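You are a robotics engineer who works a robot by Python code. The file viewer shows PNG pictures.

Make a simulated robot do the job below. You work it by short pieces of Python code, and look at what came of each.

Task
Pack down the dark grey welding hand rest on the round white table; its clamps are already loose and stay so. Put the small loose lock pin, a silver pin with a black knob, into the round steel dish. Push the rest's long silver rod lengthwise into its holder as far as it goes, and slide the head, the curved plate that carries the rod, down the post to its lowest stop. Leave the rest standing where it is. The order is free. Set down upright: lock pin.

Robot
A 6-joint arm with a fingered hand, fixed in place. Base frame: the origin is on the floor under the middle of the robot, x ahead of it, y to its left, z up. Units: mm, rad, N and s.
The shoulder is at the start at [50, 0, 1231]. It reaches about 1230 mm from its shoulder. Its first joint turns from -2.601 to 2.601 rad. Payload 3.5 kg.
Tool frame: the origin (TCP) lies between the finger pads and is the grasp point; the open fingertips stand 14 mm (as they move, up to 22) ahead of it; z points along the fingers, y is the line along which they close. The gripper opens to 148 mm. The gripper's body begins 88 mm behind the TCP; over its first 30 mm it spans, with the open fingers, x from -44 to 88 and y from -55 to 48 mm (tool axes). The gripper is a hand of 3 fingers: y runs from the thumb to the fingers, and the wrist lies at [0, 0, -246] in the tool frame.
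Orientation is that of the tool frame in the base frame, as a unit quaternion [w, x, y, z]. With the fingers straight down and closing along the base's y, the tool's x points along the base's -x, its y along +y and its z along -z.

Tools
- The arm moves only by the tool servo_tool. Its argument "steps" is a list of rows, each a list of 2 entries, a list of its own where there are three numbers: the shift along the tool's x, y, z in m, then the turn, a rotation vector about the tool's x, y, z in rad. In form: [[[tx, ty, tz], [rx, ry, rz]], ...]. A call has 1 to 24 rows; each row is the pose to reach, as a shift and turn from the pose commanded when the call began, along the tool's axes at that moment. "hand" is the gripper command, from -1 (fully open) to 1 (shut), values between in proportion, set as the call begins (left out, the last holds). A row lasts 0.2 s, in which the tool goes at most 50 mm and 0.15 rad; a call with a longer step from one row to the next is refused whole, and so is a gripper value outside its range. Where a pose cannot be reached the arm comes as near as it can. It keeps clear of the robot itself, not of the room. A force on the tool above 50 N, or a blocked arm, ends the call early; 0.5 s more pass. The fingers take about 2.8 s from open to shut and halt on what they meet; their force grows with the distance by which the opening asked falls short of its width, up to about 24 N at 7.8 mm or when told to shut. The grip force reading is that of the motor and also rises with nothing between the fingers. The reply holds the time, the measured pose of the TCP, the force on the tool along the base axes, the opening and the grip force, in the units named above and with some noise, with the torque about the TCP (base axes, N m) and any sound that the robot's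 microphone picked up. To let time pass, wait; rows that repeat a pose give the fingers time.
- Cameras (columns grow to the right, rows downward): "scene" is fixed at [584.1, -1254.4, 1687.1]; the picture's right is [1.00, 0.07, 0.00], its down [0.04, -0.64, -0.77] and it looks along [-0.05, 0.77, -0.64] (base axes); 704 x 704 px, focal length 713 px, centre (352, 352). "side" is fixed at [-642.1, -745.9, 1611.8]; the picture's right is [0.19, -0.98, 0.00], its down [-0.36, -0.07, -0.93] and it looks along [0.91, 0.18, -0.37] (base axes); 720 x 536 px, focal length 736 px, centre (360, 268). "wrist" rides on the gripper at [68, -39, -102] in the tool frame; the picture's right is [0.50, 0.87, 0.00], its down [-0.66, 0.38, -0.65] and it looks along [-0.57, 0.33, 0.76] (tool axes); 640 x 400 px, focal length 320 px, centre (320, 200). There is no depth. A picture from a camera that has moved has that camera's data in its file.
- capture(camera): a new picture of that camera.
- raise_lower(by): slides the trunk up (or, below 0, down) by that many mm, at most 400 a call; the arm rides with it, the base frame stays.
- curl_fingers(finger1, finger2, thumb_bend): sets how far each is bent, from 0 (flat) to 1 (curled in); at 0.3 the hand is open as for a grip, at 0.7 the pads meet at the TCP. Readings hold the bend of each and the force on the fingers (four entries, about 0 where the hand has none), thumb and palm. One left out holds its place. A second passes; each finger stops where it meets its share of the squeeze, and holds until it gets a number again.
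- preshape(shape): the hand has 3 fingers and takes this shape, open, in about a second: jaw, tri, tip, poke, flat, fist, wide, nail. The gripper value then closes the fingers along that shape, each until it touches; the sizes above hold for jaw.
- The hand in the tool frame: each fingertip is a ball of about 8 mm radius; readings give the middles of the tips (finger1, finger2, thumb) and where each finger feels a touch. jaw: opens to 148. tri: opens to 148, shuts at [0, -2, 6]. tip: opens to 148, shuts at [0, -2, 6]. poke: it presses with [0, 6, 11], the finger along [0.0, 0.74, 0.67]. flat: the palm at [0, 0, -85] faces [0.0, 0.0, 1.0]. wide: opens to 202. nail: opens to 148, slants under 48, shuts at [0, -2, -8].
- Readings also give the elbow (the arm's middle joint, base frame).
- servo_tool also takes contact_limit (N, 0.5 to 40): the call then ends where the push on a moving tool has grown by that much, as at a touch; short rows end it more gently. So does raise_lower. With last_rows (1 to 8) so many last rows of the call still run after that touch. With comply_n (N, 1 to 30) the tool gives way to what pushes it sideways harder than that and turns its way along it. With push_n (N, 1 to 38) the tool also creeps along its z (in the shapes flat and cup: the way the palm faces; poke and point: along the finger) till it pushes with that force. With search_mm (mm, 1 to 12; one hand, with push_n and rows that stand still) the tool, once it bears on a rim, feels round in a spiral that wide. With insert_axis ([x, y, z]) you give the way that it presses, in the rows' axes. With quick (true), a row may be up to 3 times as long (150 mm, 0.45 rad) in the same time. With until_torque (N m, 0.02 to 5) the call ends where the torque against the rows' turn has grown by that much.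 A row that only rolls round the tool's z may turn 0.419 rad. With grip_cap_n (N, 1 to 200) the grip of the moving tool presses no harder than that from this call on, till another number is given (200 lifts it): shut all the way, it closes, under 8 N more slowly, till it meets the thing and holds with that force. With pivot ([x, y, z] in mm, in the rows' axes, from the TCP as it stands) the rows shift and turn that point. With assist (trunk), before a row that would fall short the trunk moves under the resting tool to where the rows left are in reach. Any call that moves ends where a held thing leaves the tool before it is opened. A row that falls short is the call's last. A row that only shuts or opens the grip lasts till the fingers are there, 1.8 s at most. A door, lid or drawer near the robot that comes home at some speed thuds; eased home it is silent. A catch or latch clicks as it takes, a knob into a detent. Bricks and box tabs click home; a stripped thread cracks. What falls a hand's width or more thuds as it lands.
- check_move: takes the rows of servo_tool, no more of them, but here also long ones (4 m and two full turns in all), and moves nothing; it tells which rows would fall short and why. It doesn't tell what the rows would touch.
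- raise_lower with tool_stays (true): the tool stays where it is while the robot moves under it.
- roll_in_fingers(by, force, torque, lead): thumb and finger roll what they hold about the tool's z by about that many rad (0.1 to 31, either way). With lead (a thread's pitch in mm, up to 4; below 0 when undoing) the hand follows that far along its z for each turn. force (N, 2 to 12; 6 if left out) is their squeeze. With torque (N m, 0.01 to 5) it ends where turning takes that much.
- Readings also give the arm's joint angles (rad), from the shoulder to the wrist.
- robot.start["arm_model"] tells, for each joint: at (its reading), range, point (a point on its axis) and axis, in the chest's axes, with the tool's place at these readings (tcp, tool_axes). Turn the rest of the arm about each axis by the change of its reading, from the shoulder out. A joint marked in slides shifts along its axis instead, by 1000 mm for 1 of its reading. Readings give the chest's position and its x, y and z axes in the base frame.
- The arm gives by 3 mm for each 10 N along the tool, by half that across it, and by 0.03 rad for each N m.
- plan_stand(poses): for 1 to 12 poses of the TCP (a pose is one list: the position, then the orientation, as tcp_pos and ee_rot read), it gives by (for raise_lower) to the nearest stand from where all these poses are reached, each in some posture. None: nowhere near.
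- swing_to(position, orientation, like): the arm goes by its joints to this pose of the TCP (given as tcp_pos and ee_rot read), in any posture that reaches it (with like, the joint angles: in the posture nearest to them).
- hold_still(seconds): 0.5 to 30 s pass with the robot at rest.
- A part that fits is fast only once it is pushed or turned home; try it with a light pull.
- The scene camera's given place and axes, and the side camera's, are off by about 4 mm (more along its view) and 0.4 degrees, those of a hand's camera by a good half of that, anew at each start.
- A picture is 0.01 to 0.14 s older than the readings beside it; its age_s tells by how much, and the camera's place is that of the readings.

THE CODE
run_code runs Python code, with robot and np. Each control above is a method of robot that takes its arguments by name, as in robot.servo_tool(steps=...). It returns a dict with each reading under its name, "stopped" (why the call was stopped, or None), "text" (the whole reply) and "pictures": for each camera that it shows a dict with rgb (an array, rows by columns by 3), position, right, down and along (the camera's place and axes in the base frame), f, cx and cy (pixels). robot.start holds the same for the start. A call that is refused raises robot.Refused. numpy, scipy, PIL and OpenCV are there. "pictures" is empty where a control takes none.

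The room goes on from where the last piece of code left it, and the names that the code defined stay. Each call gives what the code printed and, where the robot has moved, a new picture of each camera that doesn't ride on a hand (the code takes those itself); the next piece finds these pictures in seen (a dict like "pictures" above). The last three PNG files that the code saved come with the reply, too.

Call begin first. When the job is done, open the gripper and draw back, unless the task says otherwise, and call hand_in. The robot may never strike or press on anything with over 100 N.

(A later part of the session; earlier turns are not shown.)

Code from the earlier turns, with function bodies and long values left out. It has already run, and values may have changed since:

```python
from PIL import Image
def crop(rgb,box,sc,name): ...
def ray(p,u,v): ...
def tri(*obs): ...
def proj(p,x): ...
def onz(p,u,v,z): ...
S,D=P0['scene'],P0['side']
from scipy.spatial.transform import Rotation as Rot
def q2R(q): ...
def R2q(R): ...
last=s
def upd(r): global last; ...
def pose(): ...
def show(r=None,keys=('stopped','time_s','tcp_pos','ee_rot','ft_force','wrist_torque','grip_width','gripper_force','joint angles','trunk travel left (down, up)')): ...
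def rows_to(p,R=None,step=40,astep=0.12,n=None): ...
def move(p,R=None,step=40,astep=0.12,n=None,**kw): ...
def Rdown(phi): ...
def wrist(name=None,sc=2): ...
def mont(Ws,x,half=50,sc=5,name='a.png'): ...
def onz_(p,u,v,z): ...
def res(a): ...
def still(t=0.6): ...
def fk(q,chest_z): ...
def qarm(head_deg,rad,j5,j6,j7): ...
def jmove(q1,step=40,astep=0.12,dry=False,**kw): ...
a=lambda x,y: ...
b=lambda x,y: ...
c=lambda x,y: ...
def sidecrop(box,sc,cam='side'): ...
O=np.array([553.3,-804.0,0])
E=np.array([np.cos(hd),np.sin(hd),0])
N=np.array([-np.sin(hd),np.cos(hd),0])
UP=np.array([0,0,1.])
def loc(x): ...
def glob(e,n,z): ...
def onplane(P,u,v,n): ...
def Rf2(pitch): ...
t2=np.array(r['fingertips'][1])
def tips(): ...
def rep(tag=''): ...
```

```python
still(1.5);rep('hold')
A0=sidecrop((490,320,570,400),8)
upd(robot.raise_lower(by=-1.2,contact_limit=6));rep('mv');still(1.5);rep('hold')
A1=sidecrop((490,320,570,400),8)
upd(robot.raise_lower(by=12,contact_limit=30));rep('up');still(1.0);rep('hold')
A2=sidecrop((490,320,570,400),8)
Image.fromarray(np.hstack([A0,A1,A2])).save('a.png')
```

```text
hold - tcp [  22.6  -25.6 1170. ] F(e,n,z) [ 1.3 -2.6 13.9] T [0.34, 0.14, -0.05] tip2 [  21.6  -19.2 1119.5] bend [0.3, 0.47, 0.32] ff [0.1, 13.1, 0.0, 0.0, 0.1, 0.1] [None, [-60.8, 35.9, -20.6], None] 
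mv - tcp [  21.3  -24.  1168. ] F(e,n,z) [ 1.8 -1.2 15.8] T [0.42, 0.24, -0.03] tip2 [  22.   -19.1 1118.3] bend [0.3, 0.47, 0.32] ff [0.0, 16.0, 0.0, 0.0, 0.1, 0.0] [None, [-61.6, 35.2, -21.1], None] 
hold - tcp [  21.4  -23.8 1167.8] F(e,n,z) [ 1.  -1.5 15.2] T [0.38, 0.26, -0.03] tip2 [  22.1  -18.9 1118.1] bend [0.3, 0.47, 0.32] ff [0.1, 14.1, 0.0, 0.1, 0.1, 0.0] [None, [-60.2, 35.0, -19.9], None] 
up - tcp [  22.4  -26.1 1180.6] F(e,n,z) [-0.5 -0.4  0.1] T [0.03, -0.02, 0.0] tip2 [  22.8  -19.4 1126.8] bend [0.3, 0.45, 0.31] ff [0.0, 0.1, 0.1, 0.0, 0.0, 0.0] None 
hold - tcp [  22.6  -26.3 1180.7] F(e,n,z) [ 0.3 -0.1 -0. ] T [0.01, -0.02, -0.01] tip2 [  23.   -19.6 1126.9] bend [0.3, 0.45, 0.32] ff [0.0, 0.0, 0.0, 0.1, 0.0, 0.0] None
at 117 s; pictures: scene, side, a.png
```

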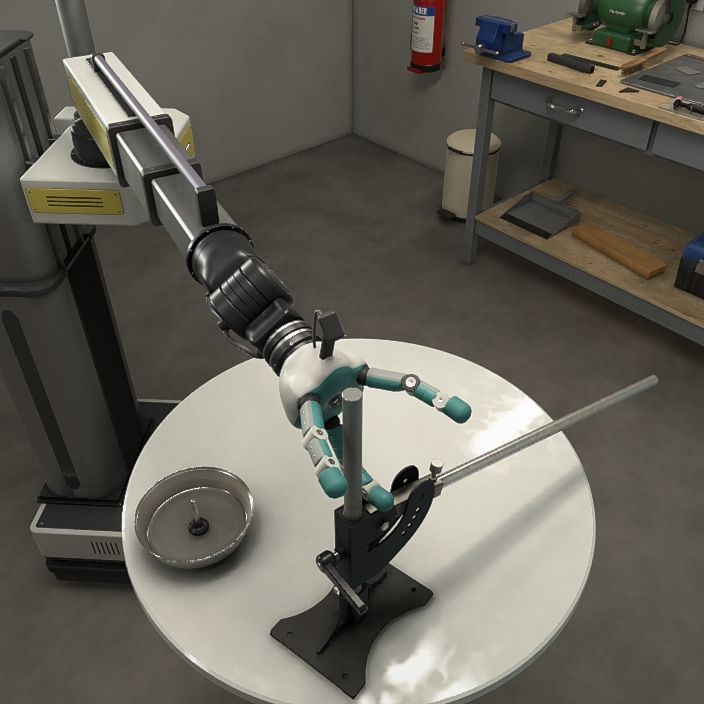

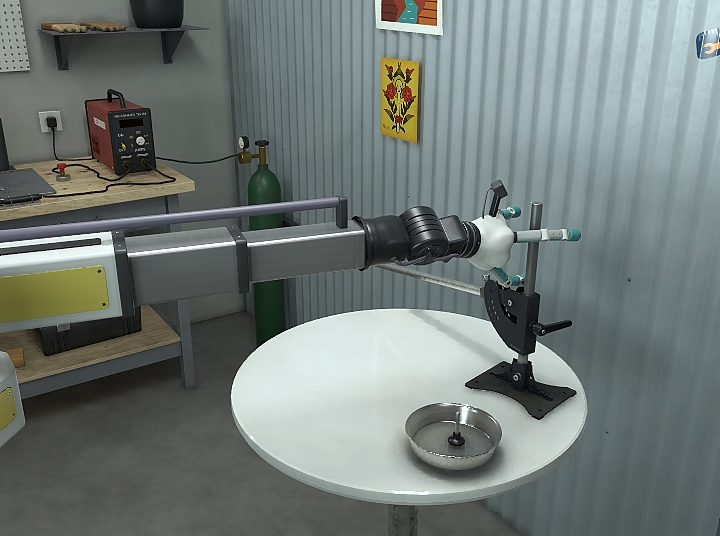

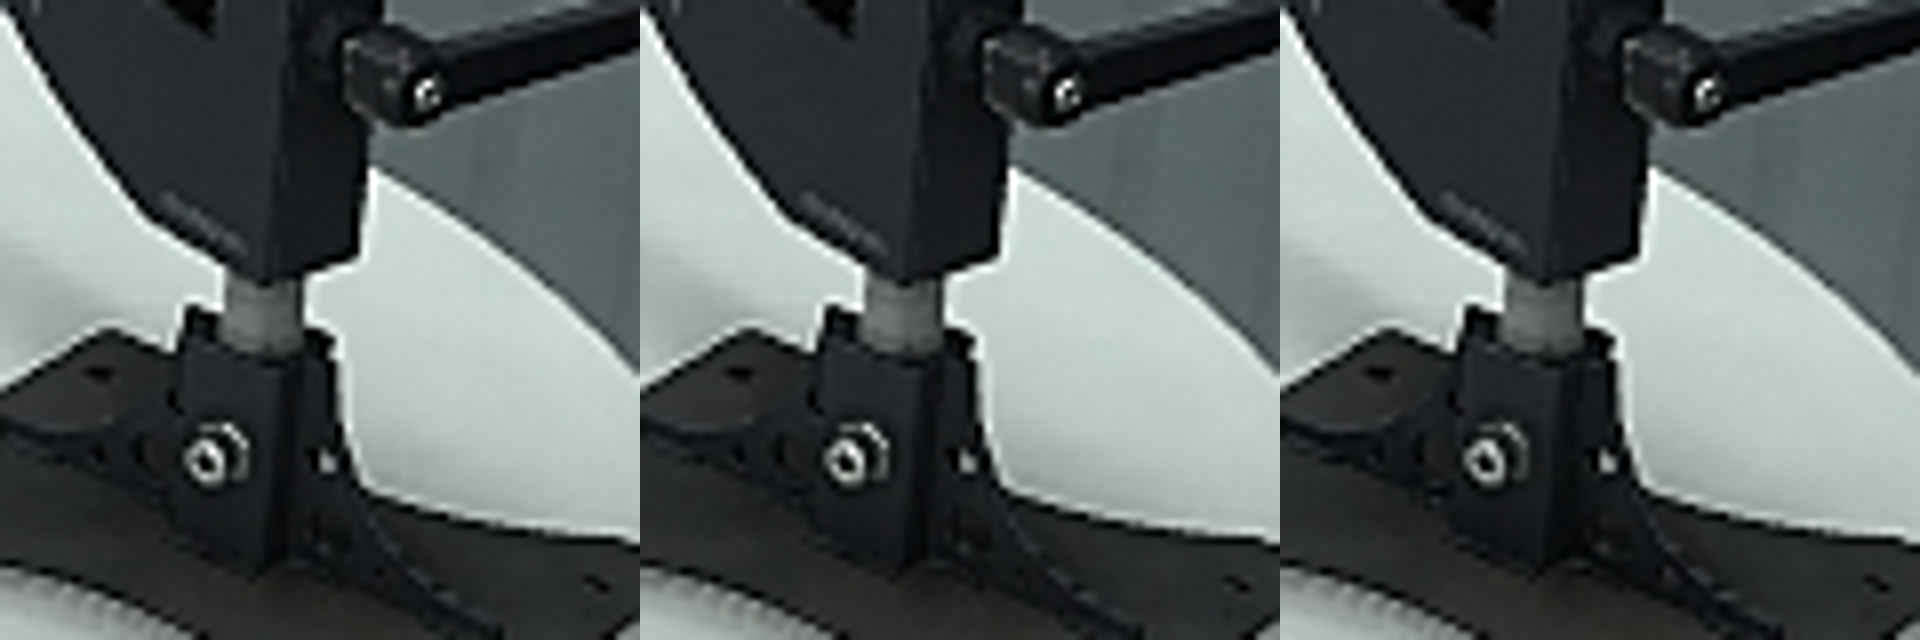

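```python
upd(robot.raise_lower(by=20,contact_limit=4));rep()
p,R=pose();move(p+N*60,step=10,contact_limit=4);rep()
if not last['stopped']:
    p,R=pose();move(p+N*110,step=25);rep()
    upd(robot.raise_lower(by=1320-last['chest position'][2]));show()
    jmove(qarm(-45,600,0,-1.2,0.0));show()
    jmove(qarm(-35,680,0,-1.25,-2.1));show()
S2=robot.capture(camera='scene')['pictures']['scene'];D2=robot.capture(camera='side')['pictures']['side']
crop(S2['rgb'],(400,350,700,520),4,'a.png');crop(D2['rgb'],(340,240,580,350),5,'b.png')
```

```text
- tcp [  22.6  -25.7 1199.2] F(e,n,z) [ 0.2  1.3 -0.6] T [-0.01, 0.01, -0.01] tip2 [  23.   -19.2 1145.4] bend [0.3, 0.45, 0.32] ff [0.0, 0.0, 0.0, 0.0, 0.0, 0.0] None 
 - tcp [  22.9   33.9 1200.4] F(e,n,z) [-0.1  0.2  0.4] T [0.0, 0.03, 0.01] tip2 [  23.1   40.7 1146.6] bend [0.3, 0.45, 0.32] ff [0.0, 0.0, 0.0, 0.0, 0.1, 0.0] None 
 - tcp [  23.5  144.3 1199.8] F(e,n,z) [ 0.4 -0.2  0.2] T [0.0, 0.01, 0.03] tip2 [  24.   151.1 1146. ] bend [0.3, 0.45, 0.32] ff [0.1, 0.1, 0.0, 0.0, 0.1, 0.0] None 
{'stopped': None, 'time_s': 124.4, 'tcp_pos': [478.3, -680.5, 1261.7], 'ee_rot': [0.102, 0.607, -0.503, 0.607], 'ft_force': [-0.3, 0.0, 0.5], 'wrist_torque': [0.03, 0.02, 0.0], 'grip_width': 127.1, 'gripper_force': 0.1, 'joint angles': [1.073, 0.0, 0.054, 0.075, 0.71, -0.326, 1.36], 'trunk travel left (down, up)': [-836.0, 134.0]}
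{'stopped': None, 'time_s': 128.7, 'tcp_pos': [535.8, -487.6, 1090.6], 'ee_rot': [0.17, 0.908, 0.376, 0.069], 'ft_force': [0.2, -0.3, 0.5], 'wrist_torque': [-0.02, -0.01, -0.02], 'grip_width': 127.1, 'gripper_force': 0.0, 'joint angles': [0.785, 0.0, 0.07, 0.089, -0.005, -1.203, 0.003], 'trunk travel left (down, up)': [-836.0, 134.0]}
{'stopped': None, 'time_s': 132.9, 'tcp_pos': [671.6, -434.8, 1088.1], 'ee_rot': [0.137, 0.039, 0.986, -0.087], 'ft_force': [0.3, -0.4, -0.1], 'wrist_torque': [0.01, 0.0, 0.03], 'grip_width': 127.1, 'gripper_force': 0.0, 'joint angles': [0.611, 0.0, 0.11, 0.129, 0.002, -1.244, -2.101], 'trunk travel left (down, up)': [-836.0, 134.0]}
at 133 s; pictures: scene, side, a.png, b.png
```

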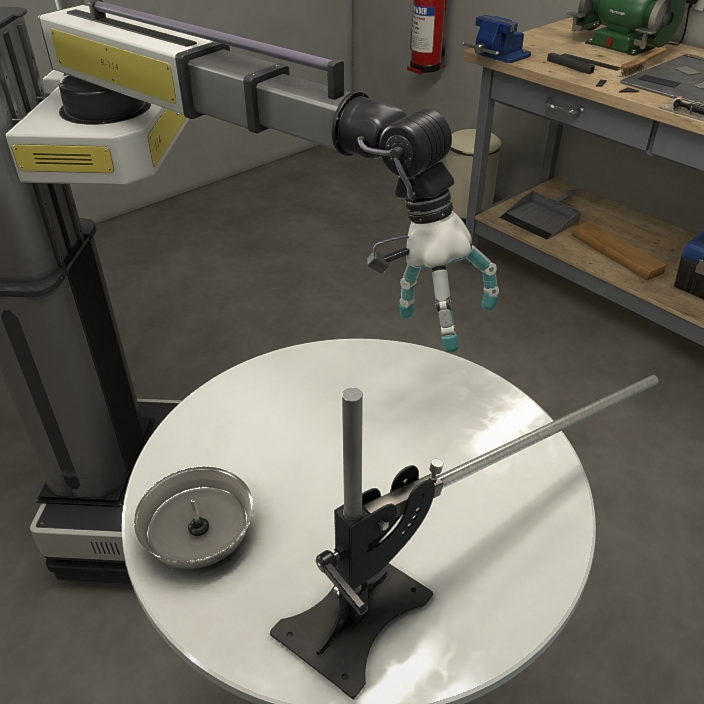

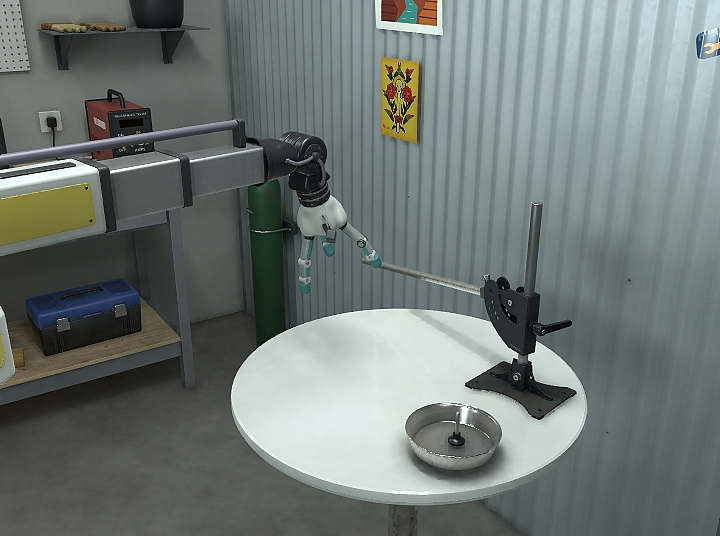

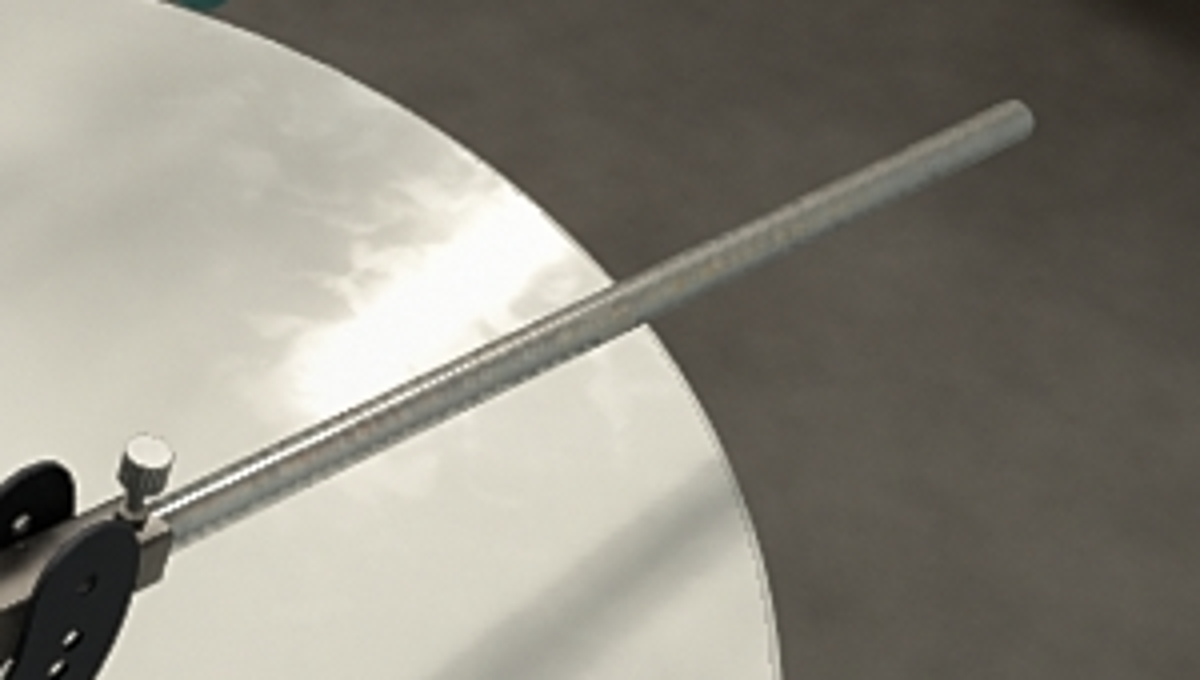

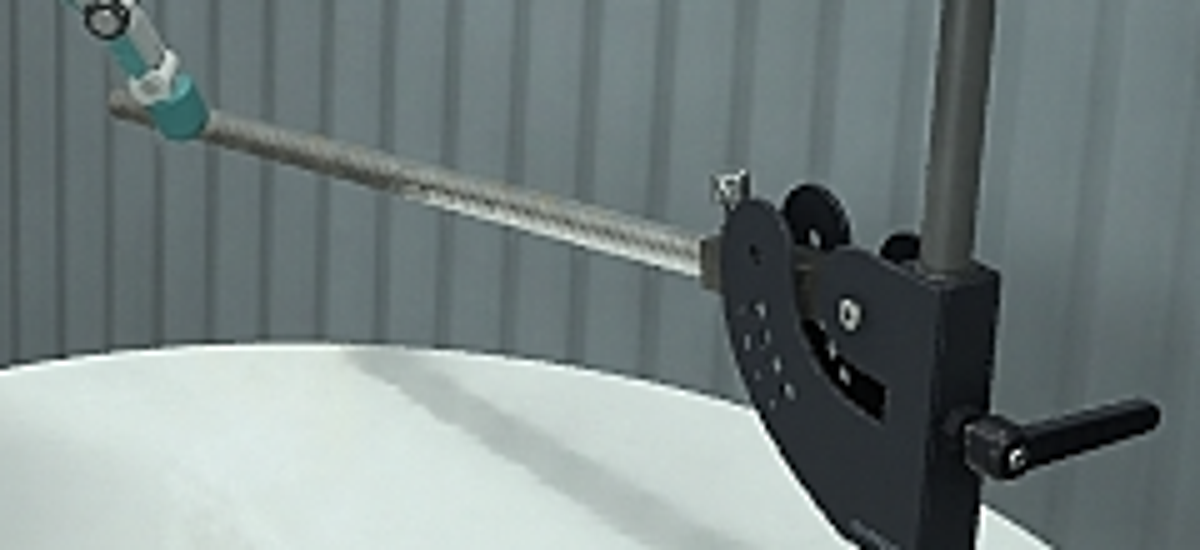

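```python
tipx=tri((S2,400+1018/4,350+117/4),(D2,340+118/5,240+103/5));print(tipx,loc(tipx[0]), 'before',loc([980.4,-433.5,1140.5]))
x=tri((S2,400+149/4,350+451/4),(D2,340+729/5,240+178/5));print('screw',x,loc(x[0]),loc([639.3,-730.4,1258.1]))
def Rrod(tau,psi=0):
    z=-UP*np.cos(tau)-N*np.sin(tau);dn=Rot.from_rotvec(z*psi).apply(E)
    f=np.array([-np.sqrt(3)/2,.5,0]);T=np.column_stack([f,np.cross([0,0,1],f),[0,0,1]])
    return np.column_stack([dn,np.cross(z,dn),z])@T.T
def place(xtip,R):   # TCP that puts finger2's ball at xtip
    return xtip-R@np.array(t2)
def level(p,R):      # the nearest pose at the present wrist height
    p0,R0=pose();wz=(p0-246*R0[:,2])[2];p=p.copy();p[2]=wz+246*R[2,2];return p
R1=Rrod(np.radians(20));p1=level(place(glob(585,0,1080),R1),R1);print(p1)
print(robot.check_move(steps=rows_to(p1,R1,step=30))['text'])
move(p1,R1,step=30);show();print(tips())
U1=wrist('a.png');print(proj(U1,tipx[0]))
```

```text
(array([ 977.6, -435.7,  982.4]), [0.3, 0.3]) [ 5.618e+02 -4.000e-01  9.824e+02] before [ 5.6540e+02 -6.0000e-01  1.1405e+03]
screw (array([ 640.5, -729.8, 1101.3]), [0.5, 0.5]) [ 114.5   -1.2 1101.3] [ 1.1320e+02 -9.0000e-01  1.2581e+03]
[ 952.92442198 -454.25062724 1089.97803195]
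every row is in reach
fingertips at the last pose, as now bent (base frame): [[879.0, -432.0, 1059.0], [995.0, -420.0, 1084.0], [967.0, -533.0, 1107.0]]
{'stopped': None, 'time_s': 135.4, 'tcp_pos': [951.7, -454.2, 1090.1], 'ee_rot': [0.099, -0.094, 0.981, -0.138], 'ft_force': [-0.5, 0.9, 1.2], 'wrist_torque': [0.0, -0.04, 0.0], 'grip_width': 127.1, 'gripper_force': 0.1, 'joint angles': [0.433, 0.0, 0.239, 0.255, -0.143, -1.26, -2.171], 'trunk travel left (down, up)': [-836.0, 134.0]}
[array([ 489.2,   67.3, 1060.6]), array([5.8400e+02, 1.0000e-01, 1.0842e+03]), array([ 489. ,  -66.7, 1108.2])]
[364.  128.5]
at 135 s; pictures: scene, side, a.png
```

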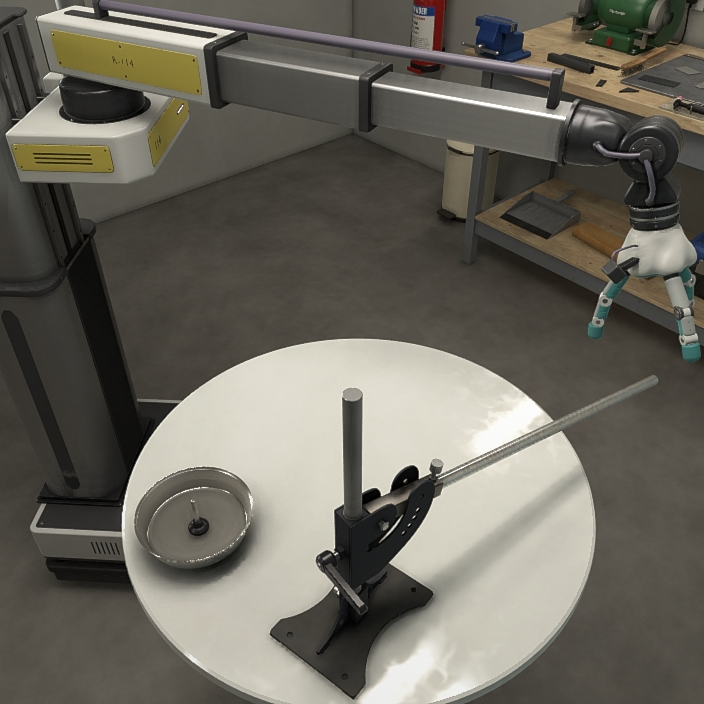

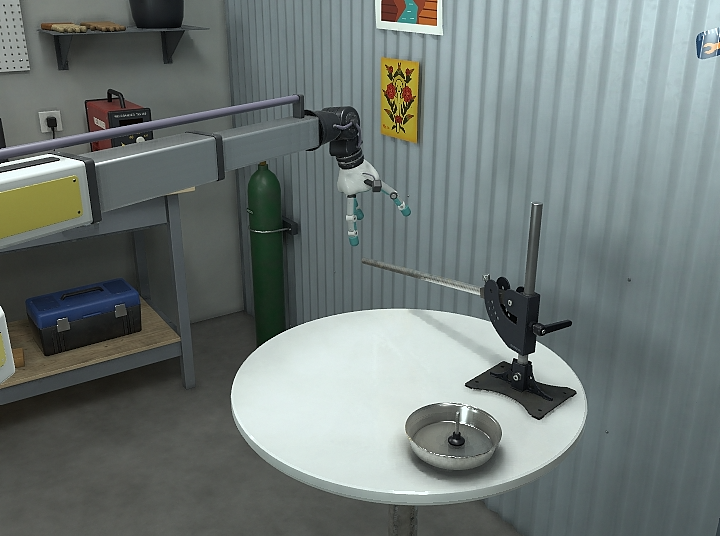

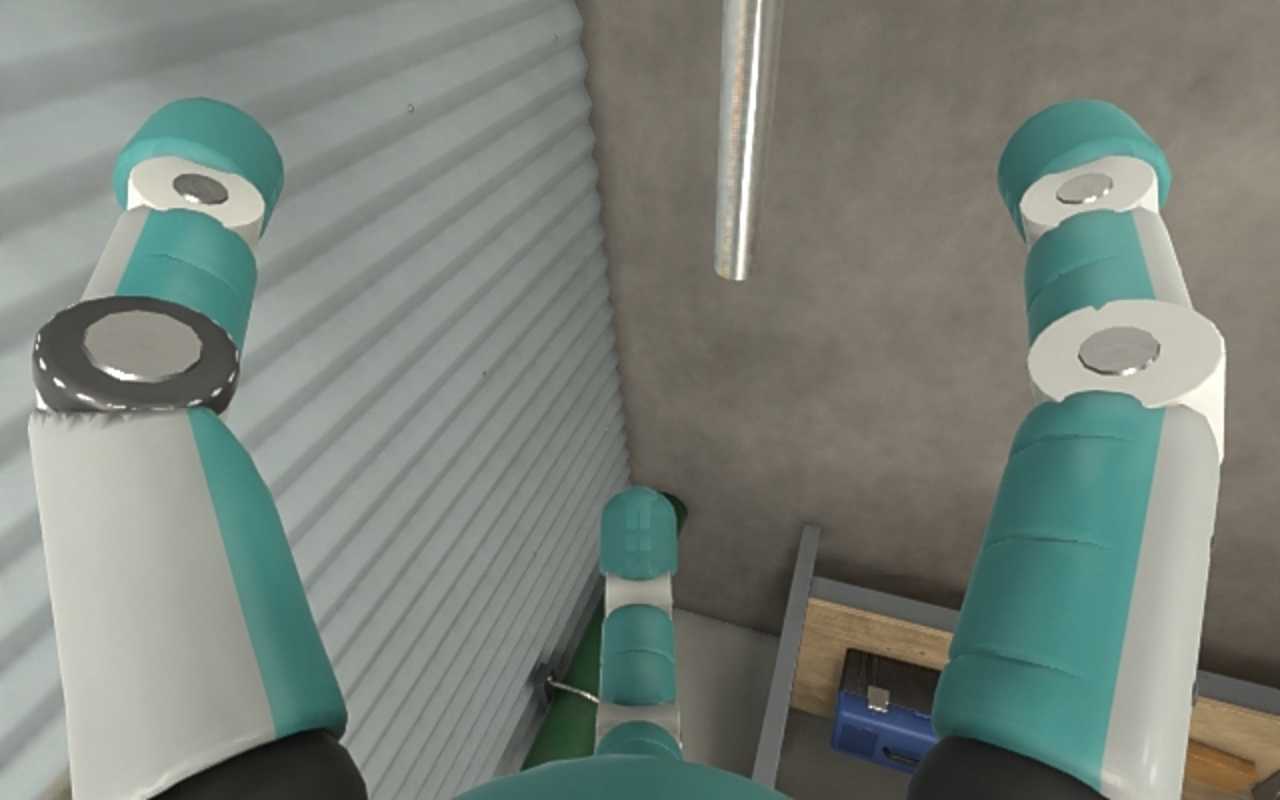

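```python
p,R=pose();move(p+N*90,step=25);U2=wrist()
move(p,step=25)
upd(robot.raise_lower(by=-60,contact_limit=3));print(tips());U3=wrist('b.png')
mont([U1,U2,U3],glob(565,0,980),half=40,sc=7)
```

```text
[array([489. ,  66.1, 998.9]), array([ 583.7,   -1.2, 1022.8]), array([ 488.5,  -67.7, 1046.9])]
[(325, 91), (215, 72), (304, 138)]
at 142 s; pictures: scene, side, b.png, a.png
```

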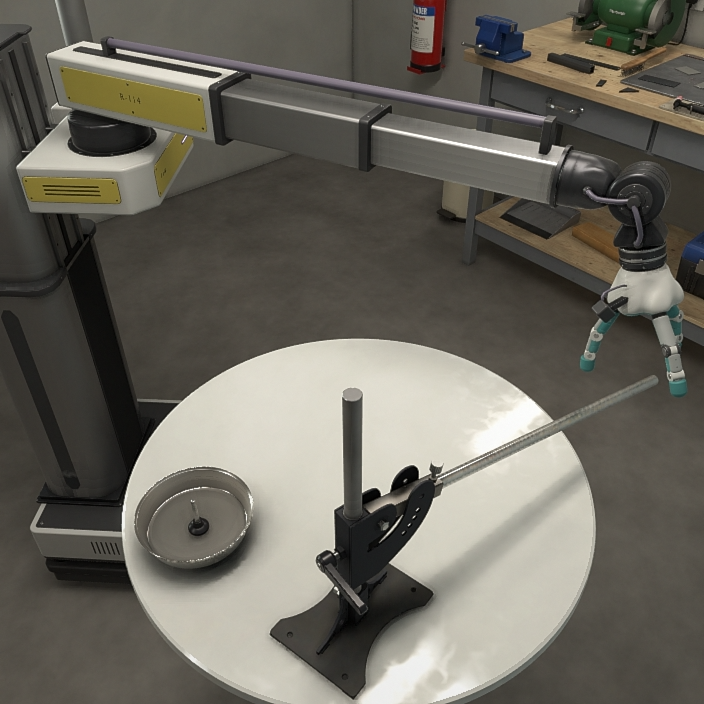

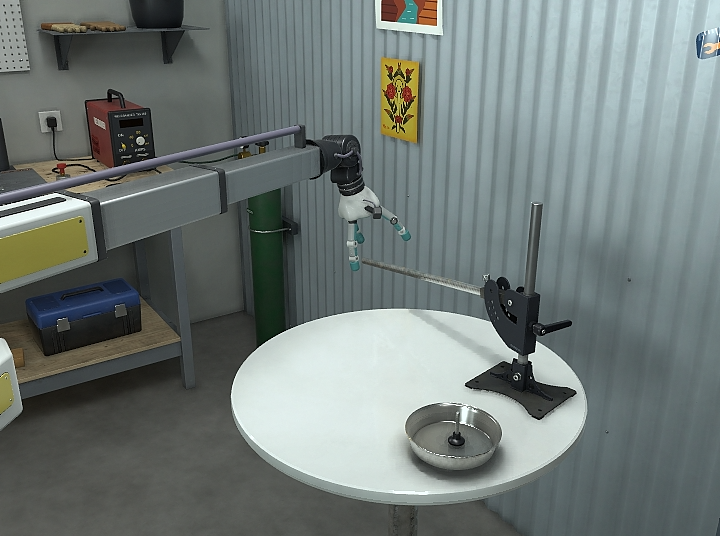

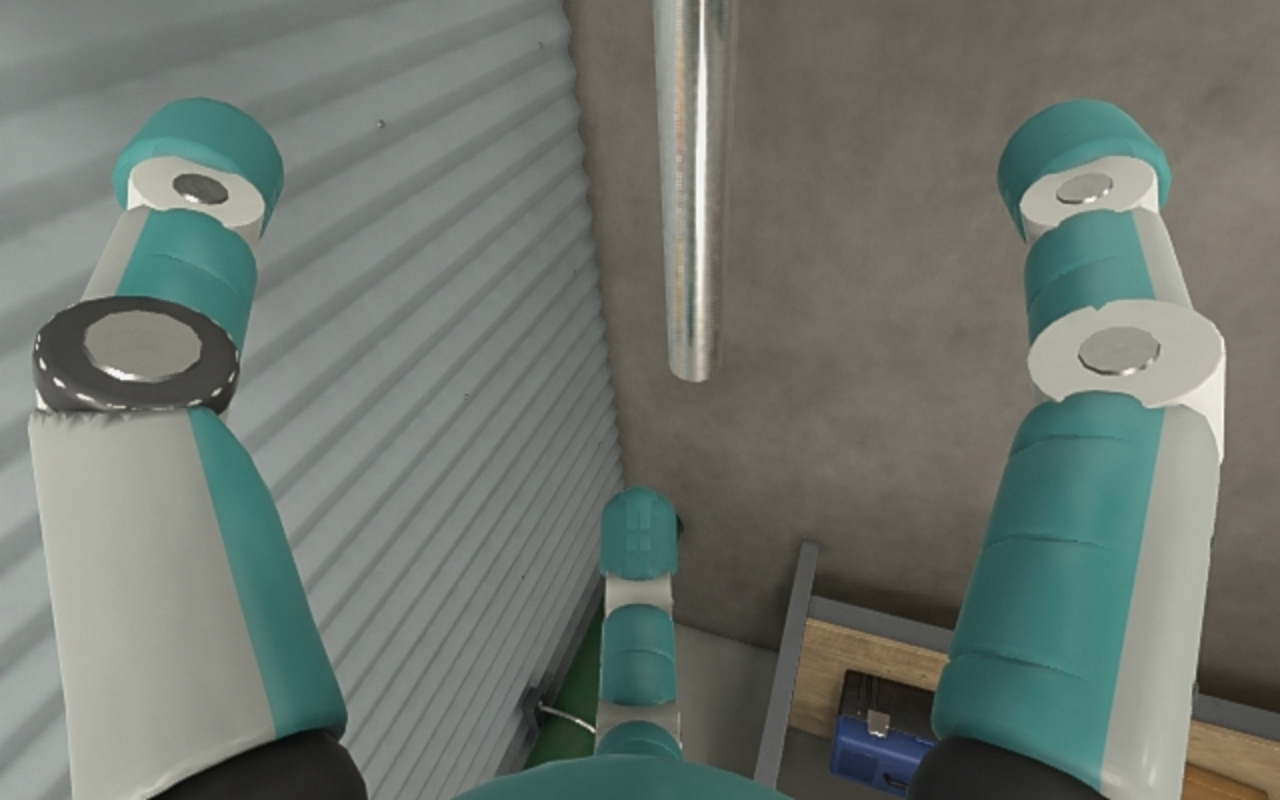

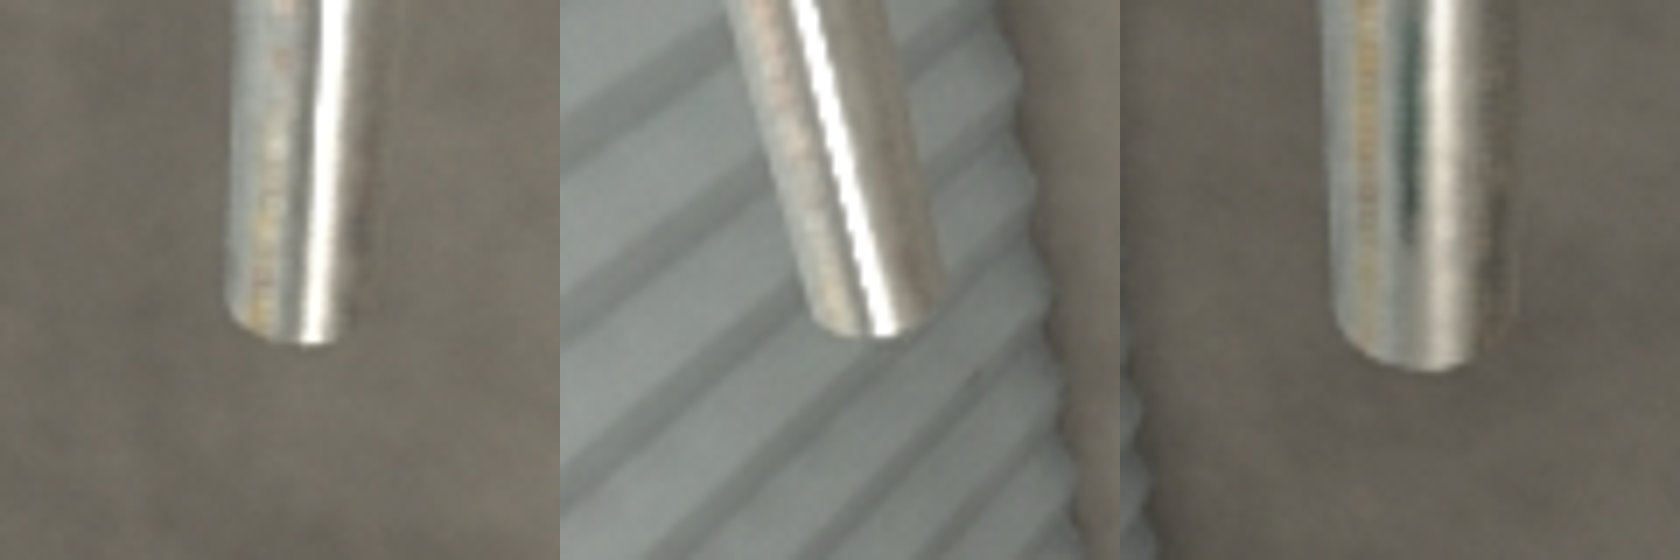

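```python
x=tri((U1,325+303/7,91+300/7),(U2,215+318/7,72+297/7),(U3,304+305/7,138+306/7));print(x,loc(x[0]))
rodtip=x[0]
# holder mouth by the wrist camera, lowered with the head
mouth=glob(117.5,0,1216.4-157.5)
u=(rodtip-mouth);L0=np.linalg.norm(u);u/=L0;print(L0,loc(O+u*1000),np.degrees(np.arcsin(u[2])))
print('dia',180/7/320.4*((rodtip-U3['position'])@U3['along']))
t2=np.array(last['fingertips'][1]);print(t2)
ball=rodtip+u*(9+10)
pt=place(ball,R1);p,R=pose()
move([pt[0],pt[1],p[2]],R1,n=3);print(tips())
upd(robot.raise_lower(by=pt[2]-last['tcp_pos'][2],contact_limit=2));rep();print(loc(ball))
U4=wrist('a.png')
Image.fromarray(sidecrop((604,330,704,430),8,'scene')).save('b.png')
Image.fromarray(sidecrop((330,210,430,310),8)).save('c.png')
```

```text
(array([ 981. , -429.6,  977.2]), [0.2, 0.6, 0.7]) [568.4   2.  977.2]
458.2636902918434 [ 984.     4.3 -178.3] -10.269685882262472
dia 15.336665329052975
[-46.8  26.6   6.4]
[array([ 491. ,   69.7, 1000. ]), array([ 585.6,    2.4, 1023.9]), array([ 490.5,  -63.9, 1048.8])]
 - tcp [533.8   4.9 978.1] F(e,n,z) [ 0.4 -0.1  0.1] T [0.04, -0.04, 0.02] tip2 [587.6   2.2 972.1] bend [0.3, 0.45, 0.32] ff [0.0, 0.1, 0.1, 0.1, 0.1, 0.1] None 
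[587.1   2.  973.8]
at 147 s; pictures: scene, side, a.png, b.png, c.png
```

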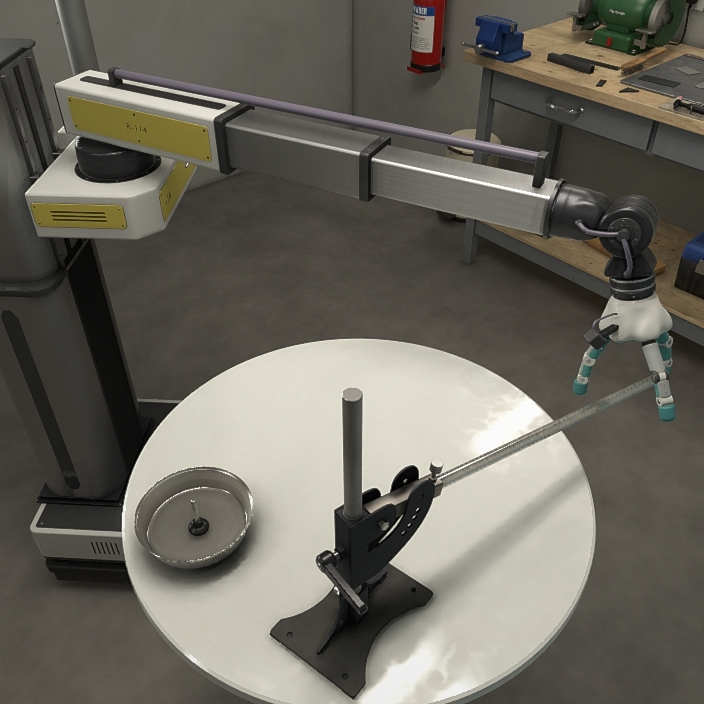

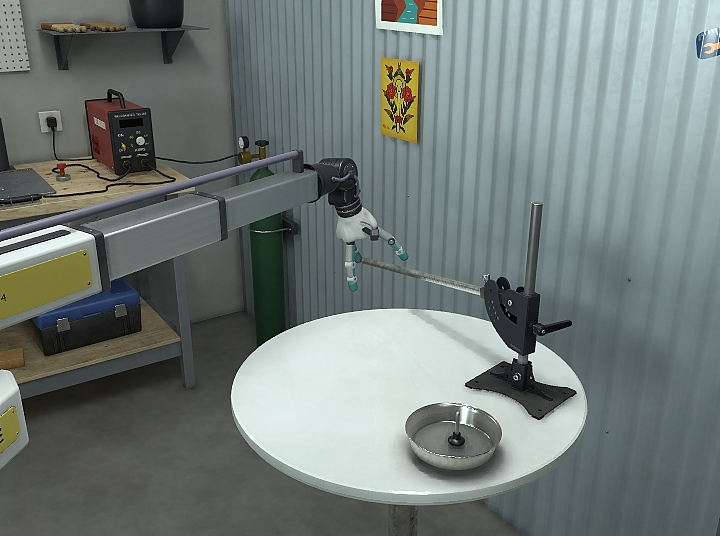

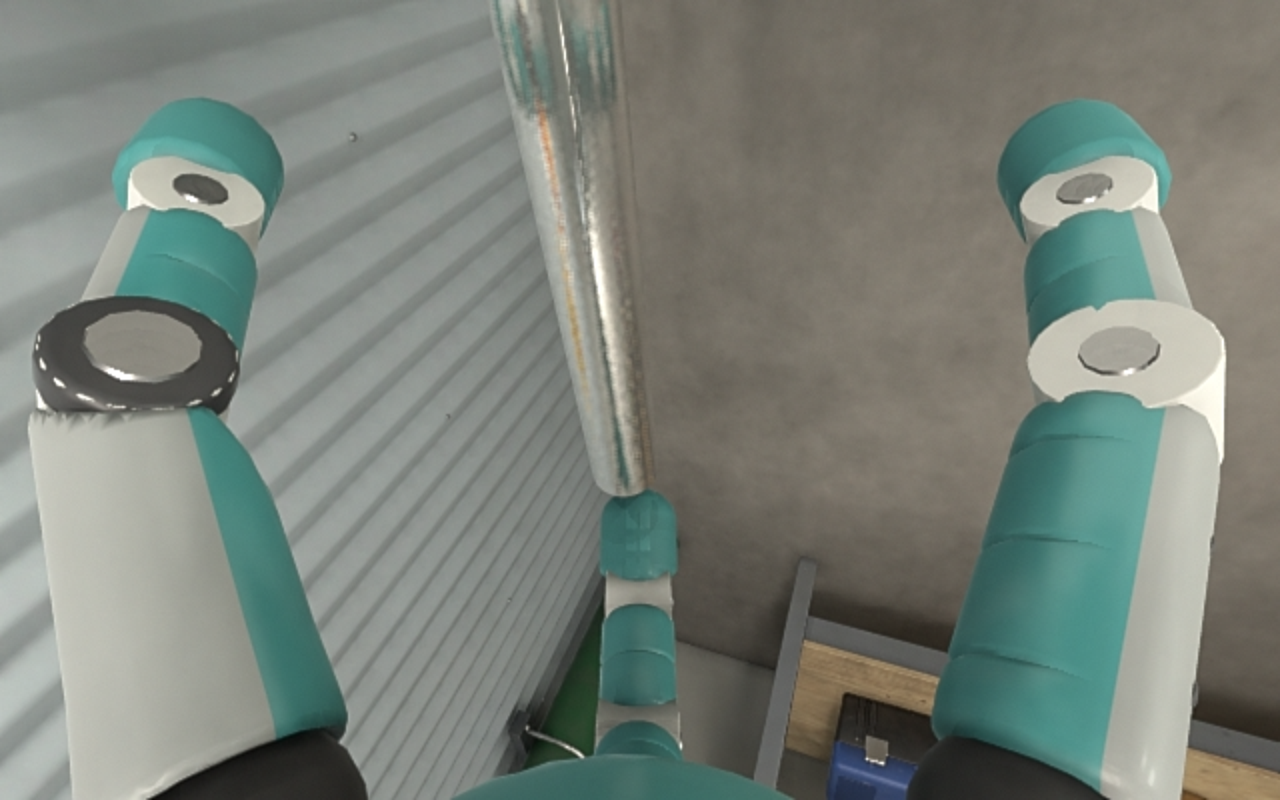

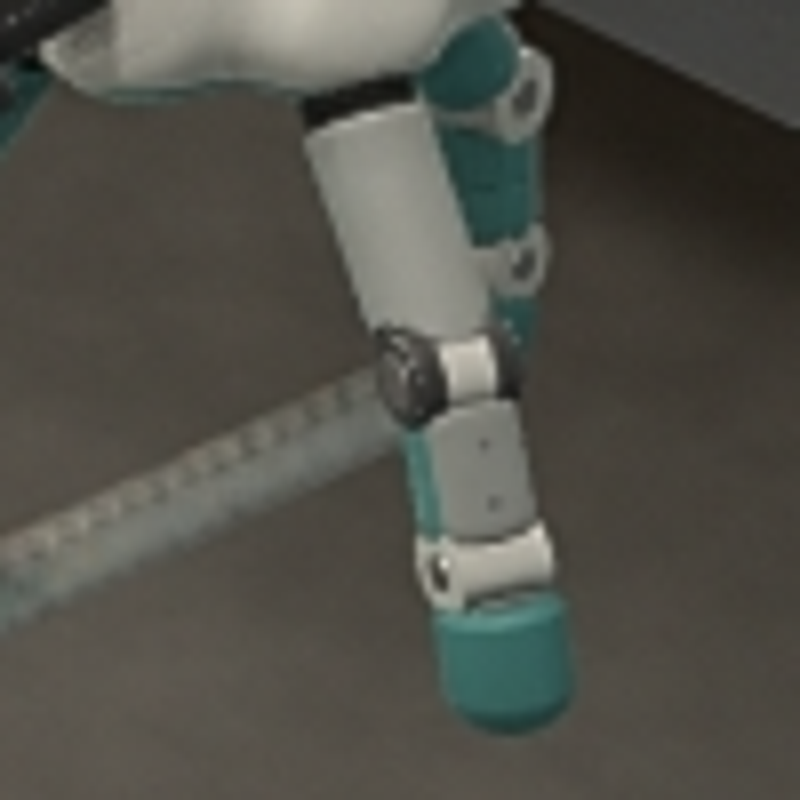

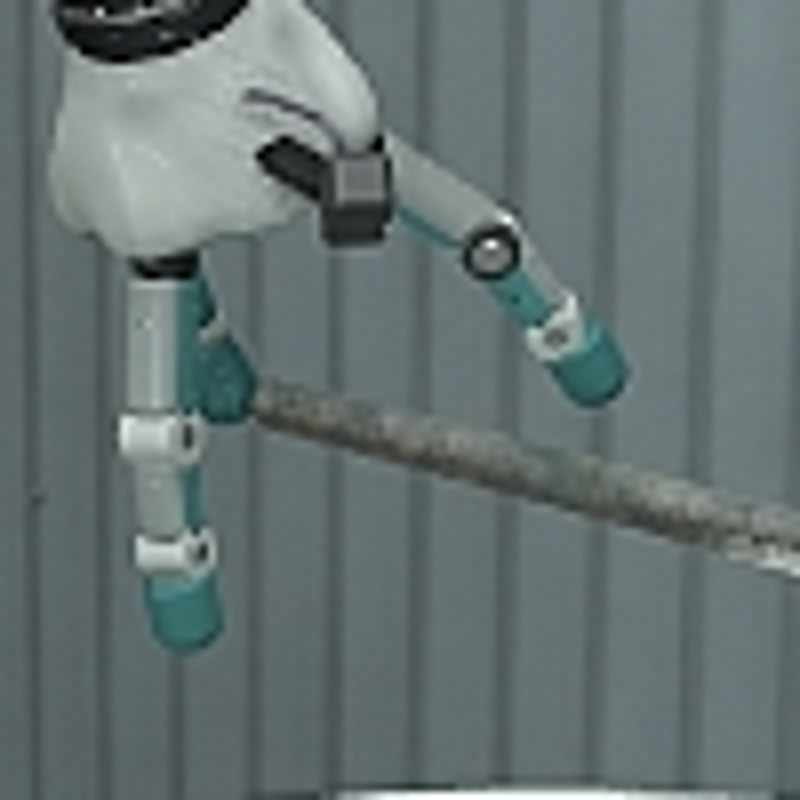

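```python
x=tri((U1,325+303/7,91+300/7),(U2,215+318/7,72+297/7),(U3,304+305/7,138+306/7),(U4,311,238.5));print(x,loc(x[0]))
p,R=pose();print(proj(U4,p+R@t2),proj(U4,x[0]),proj(U4,x[0]+u*19))
from scipy.optimize import brentq
def ballpos():
    p,R=pose();return p+R@t2
def pose_for(b,wz):
    f=lambda tau:(place(b,Rrod(tau))-246*Rrod(tau)[:,2])[2]-wz
    tau=brentq(f,0.05,0.9);R=Rrod(tau);return place(b,R),R,tau
def push_rows(b1,n):
    p0,R0=pose();b0=p0+R0@t2;wz=(p0-246*R0[:,2])[2];rows=[]
    for i in range(1,n+1):
        p,R,tau=pose_for(b0+(b1-b0)*i/n,wz)
        rows.append([list(map(float,R0.T@(p-p0)/1000)),list(map(float,Rot.from_matrix(R0.T@R).as_rotvec()))])
    return rows,tau
def push(b1,n,**kw):
    rows,tau=push_rows(b1,n)
    t=robot.check_move(steps=rows)['text']
    if 'every row is in reach' not in t: print(t);return
    return upd(robot.servo_tool(steps=rows,**kw))
line0=x[0]+N*(-1.0)     # the end face's middle; the finger shows 1 mm to the side of its reading
def along(d): return line0+u*(9-d)    # ball centre when the rod is in by d
def rrep(tag=''):
    r=last;f=np.array(r.get('mean force',r['ft_force']));p,R=pose();b=p+R@np.array(r['fingertips'][1]);v=b-line0
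    w=np.cross(u,N)
    print(tag,'stop' if r['stopped'] else '-','d',round(9-v@u,1),'side',round(v@N,1),'up',round(v@w,1),'F(u,n,w)',np.round([f@u,f@N,f@w],1),'ff',r['finger forces'][:2],r.get('touch'))
rrep()
push(along(-5),4,contact_limit=3);rrep();U5=wrist()
push(along(15),20,contact_limit=4);rrep();still();rrep()
U6=wrist('a.png')
Image.fromarray(np.hstack([W['rgb'][190:310,260:380] for W in (U4,U5,U6)])).resize((1440,480),Image.BICUBIC).save('b.png')
Image.fromarray(sidecrop((330,210,430,310),8)).save('c.png')
```

```text
(array([ 980. , -430. ,  979.1]), [0.2, 1.1, 0.4, 0.9]) [567.4   2.3 979.1]
[317.9 254.2] [312.6 237.4] [315.8 257.6]
 - d -12.1 side 0.9 up -3.3 F(u,n,w) [ 0.4 -0.1  0.2] ff [0.0, 0.1] None
 - d -4.9 side -0.9 up 1.1 F(u,n,w) [ 0.1 -0.1  0.4] ff [0.1, 0.0] None
 - d 15.0 side 2.5 up 1.6 F(u,n,w) [ 1.2  0.6 -0.3] ff [0.1, 1.0] [None, [-42.9, 24.0, 5.3], None]
 - d 15.8 side 0.6 up 1.7 F(u,n,w) [ 2.  -0.1 -0.5] ff [0.0, 2.2] [None, [-40.8, 22.2, 4.8], None]
at 153 s; pictures: scene, side, a.png, b.png, c.png
```

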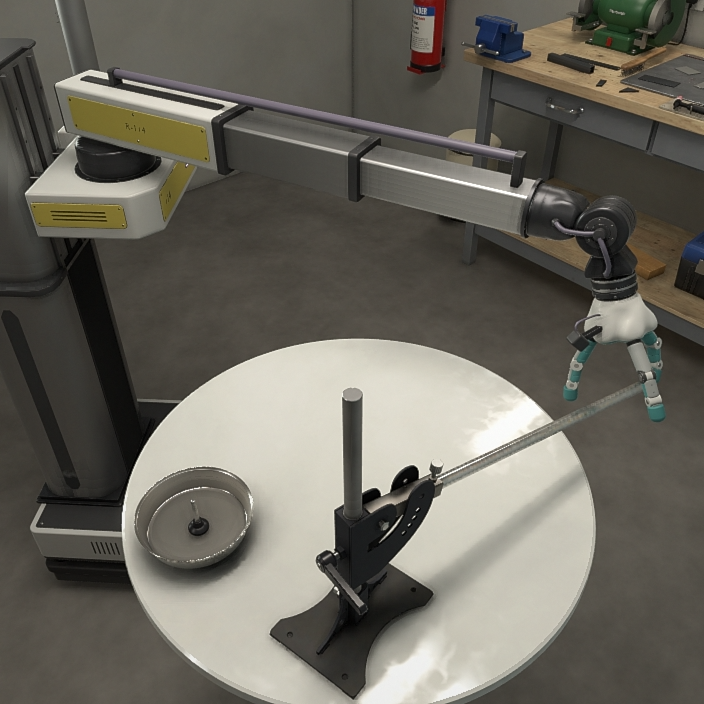

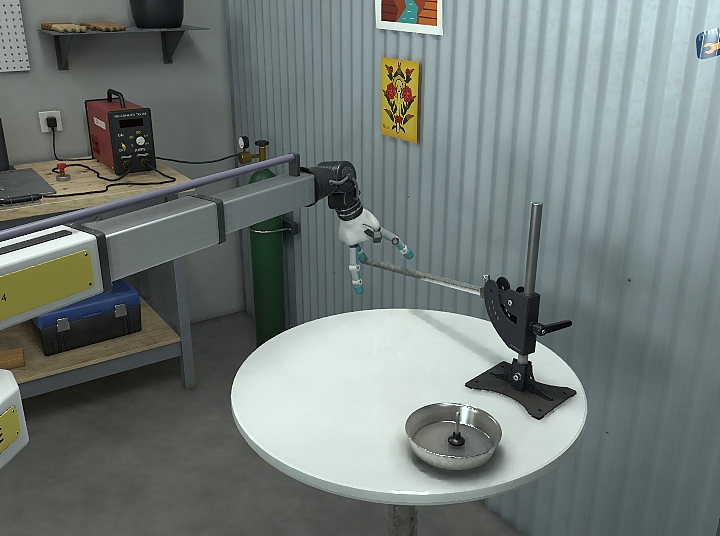

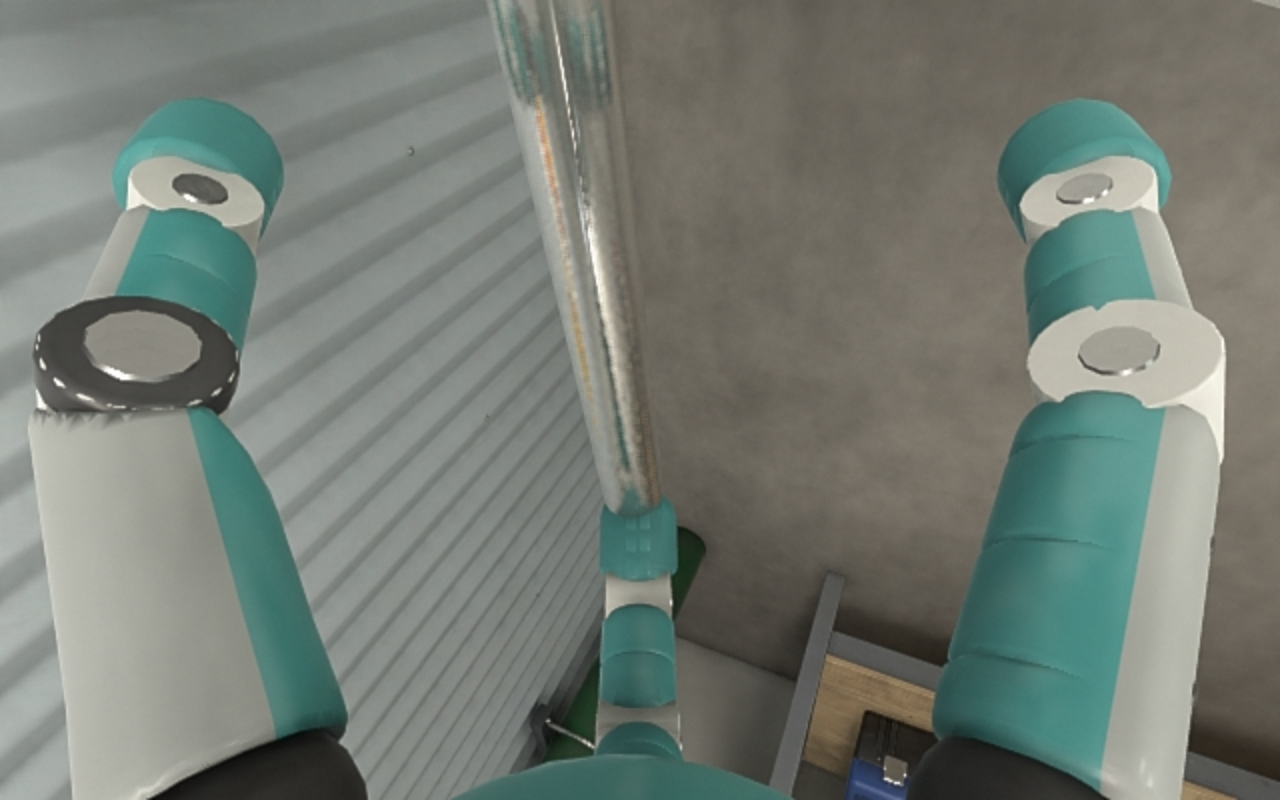

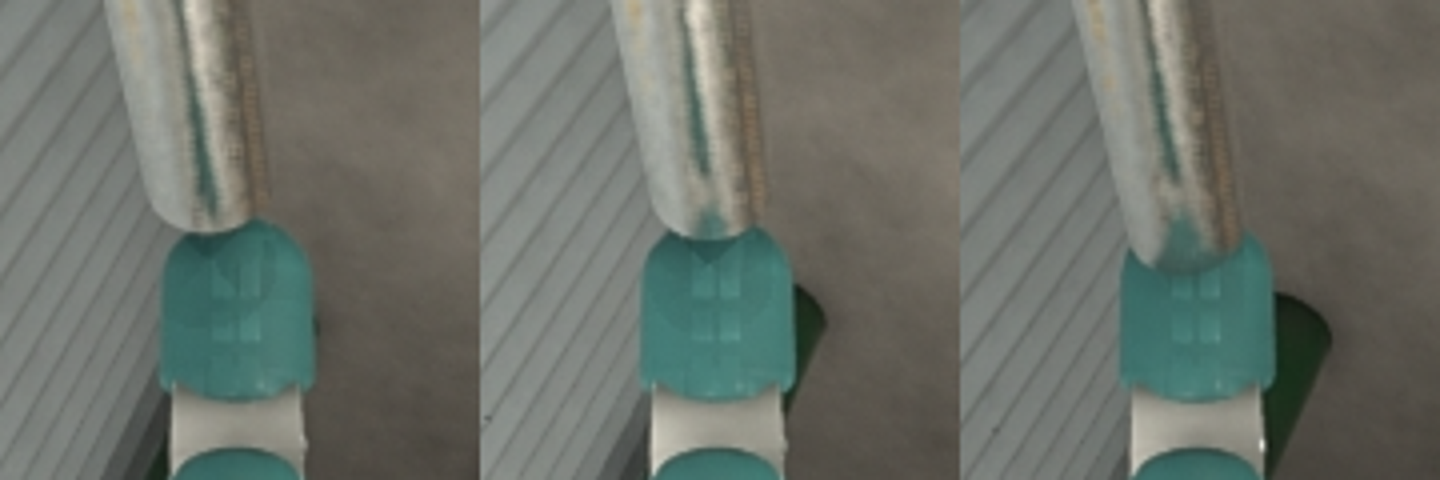

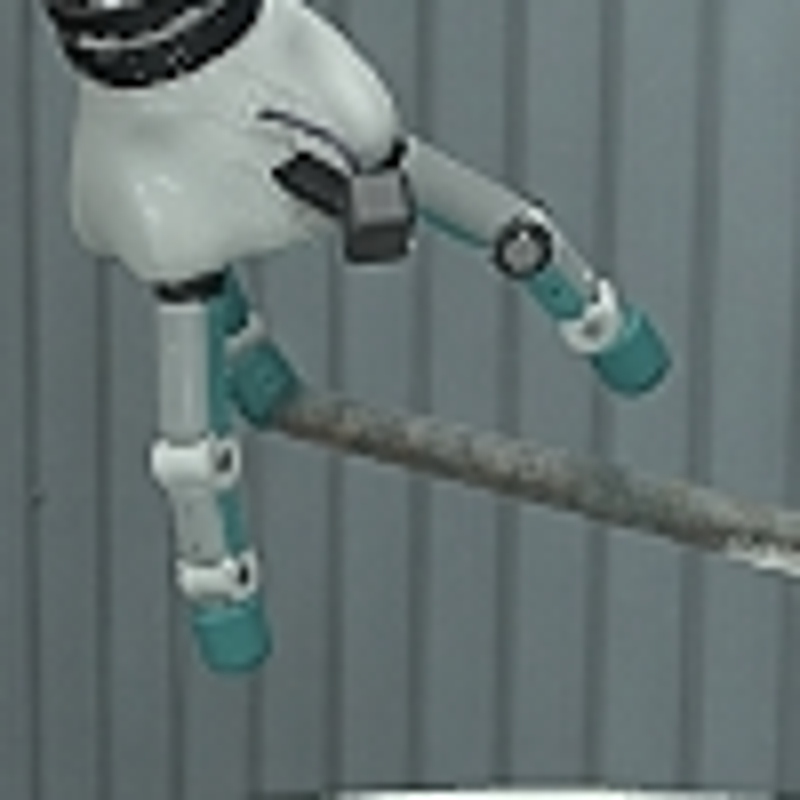

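```python
import cv2
def shift(P,Q,box):
    g=lambda X:cv2.cvtColor(X['rgb'][box[1]:box[3],box[0]:box[2]],cv2.COLOR_RGB2GRAY).astype(np.float32)
    M=np.eye(2,3,dtype=np.float32)
    try: cc,M=cv2.findTransformECC(g(P),g(Q),M,cv2.MOTION_TRANSLATION,(3,60,1e-5),None,3)
    except Exception as e: return None
    return np.round(M[:,2],2)
def basechk():
    Sx=robot.capture(camera='scene')['pictures']['scene']
    print('  base',shift(S,Sx,(262,612,310,660)),shift(S,Sx,(398,575,442,615)),'post',shift(S2,Sx,(335,382,370,415)),'screw',shift(S2,Sx,(425,455,450,480)))
    return Sx
basechk()
for d in (33,51):
    push(along(d)-UP*0.5,18,contact_limit=3);st=last['stopped'];rrep();still();rrep();basechk()
    if st or np.array(last['mean force'])@u>4:break
U7=wrist('a.png')
```

```text
base [-0.02 -0.01] [-0.02  0.1 ] post [-0.06 -0.07] screw [ 0.05 -0.03]
 - d 33.1 side -0.4 up 0.6 F(u,n,w) [0.5 0.3 0.5] ff [0.0, 0.6] [None, [-43.4, 24.2, 4.0], None]
 - d 33.0 side -1.0 up -2.8 F(u,n,w) [1.4 0.  0.2] ff [0.0, 2.1] [None, [-41.8, 23.2, 4.6], None]
  base [-0.02  0.  ] [-0.01  0.1 ] post [-0.07 -0.08] screw [0.11 0.25]
 - d 55.6 side 2.4 up 0.4 F(u,n,w) [ 0.7  0.5 -0.1] ff [0.0, 0.3] [None, [-39.5, 22.7, 3.2], None]
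 - d 52.3 side 1.8 up -0.0 F(u,n,w) [ 0.1 -0.  -0.2] ff [0.1, 0.1] None
  base [-0.02  0.02] [-0.06  0.09] post [-0.08 -0.08] screw [0.11 0.38]
at 162 s; pictures: scene, side, a.png
```

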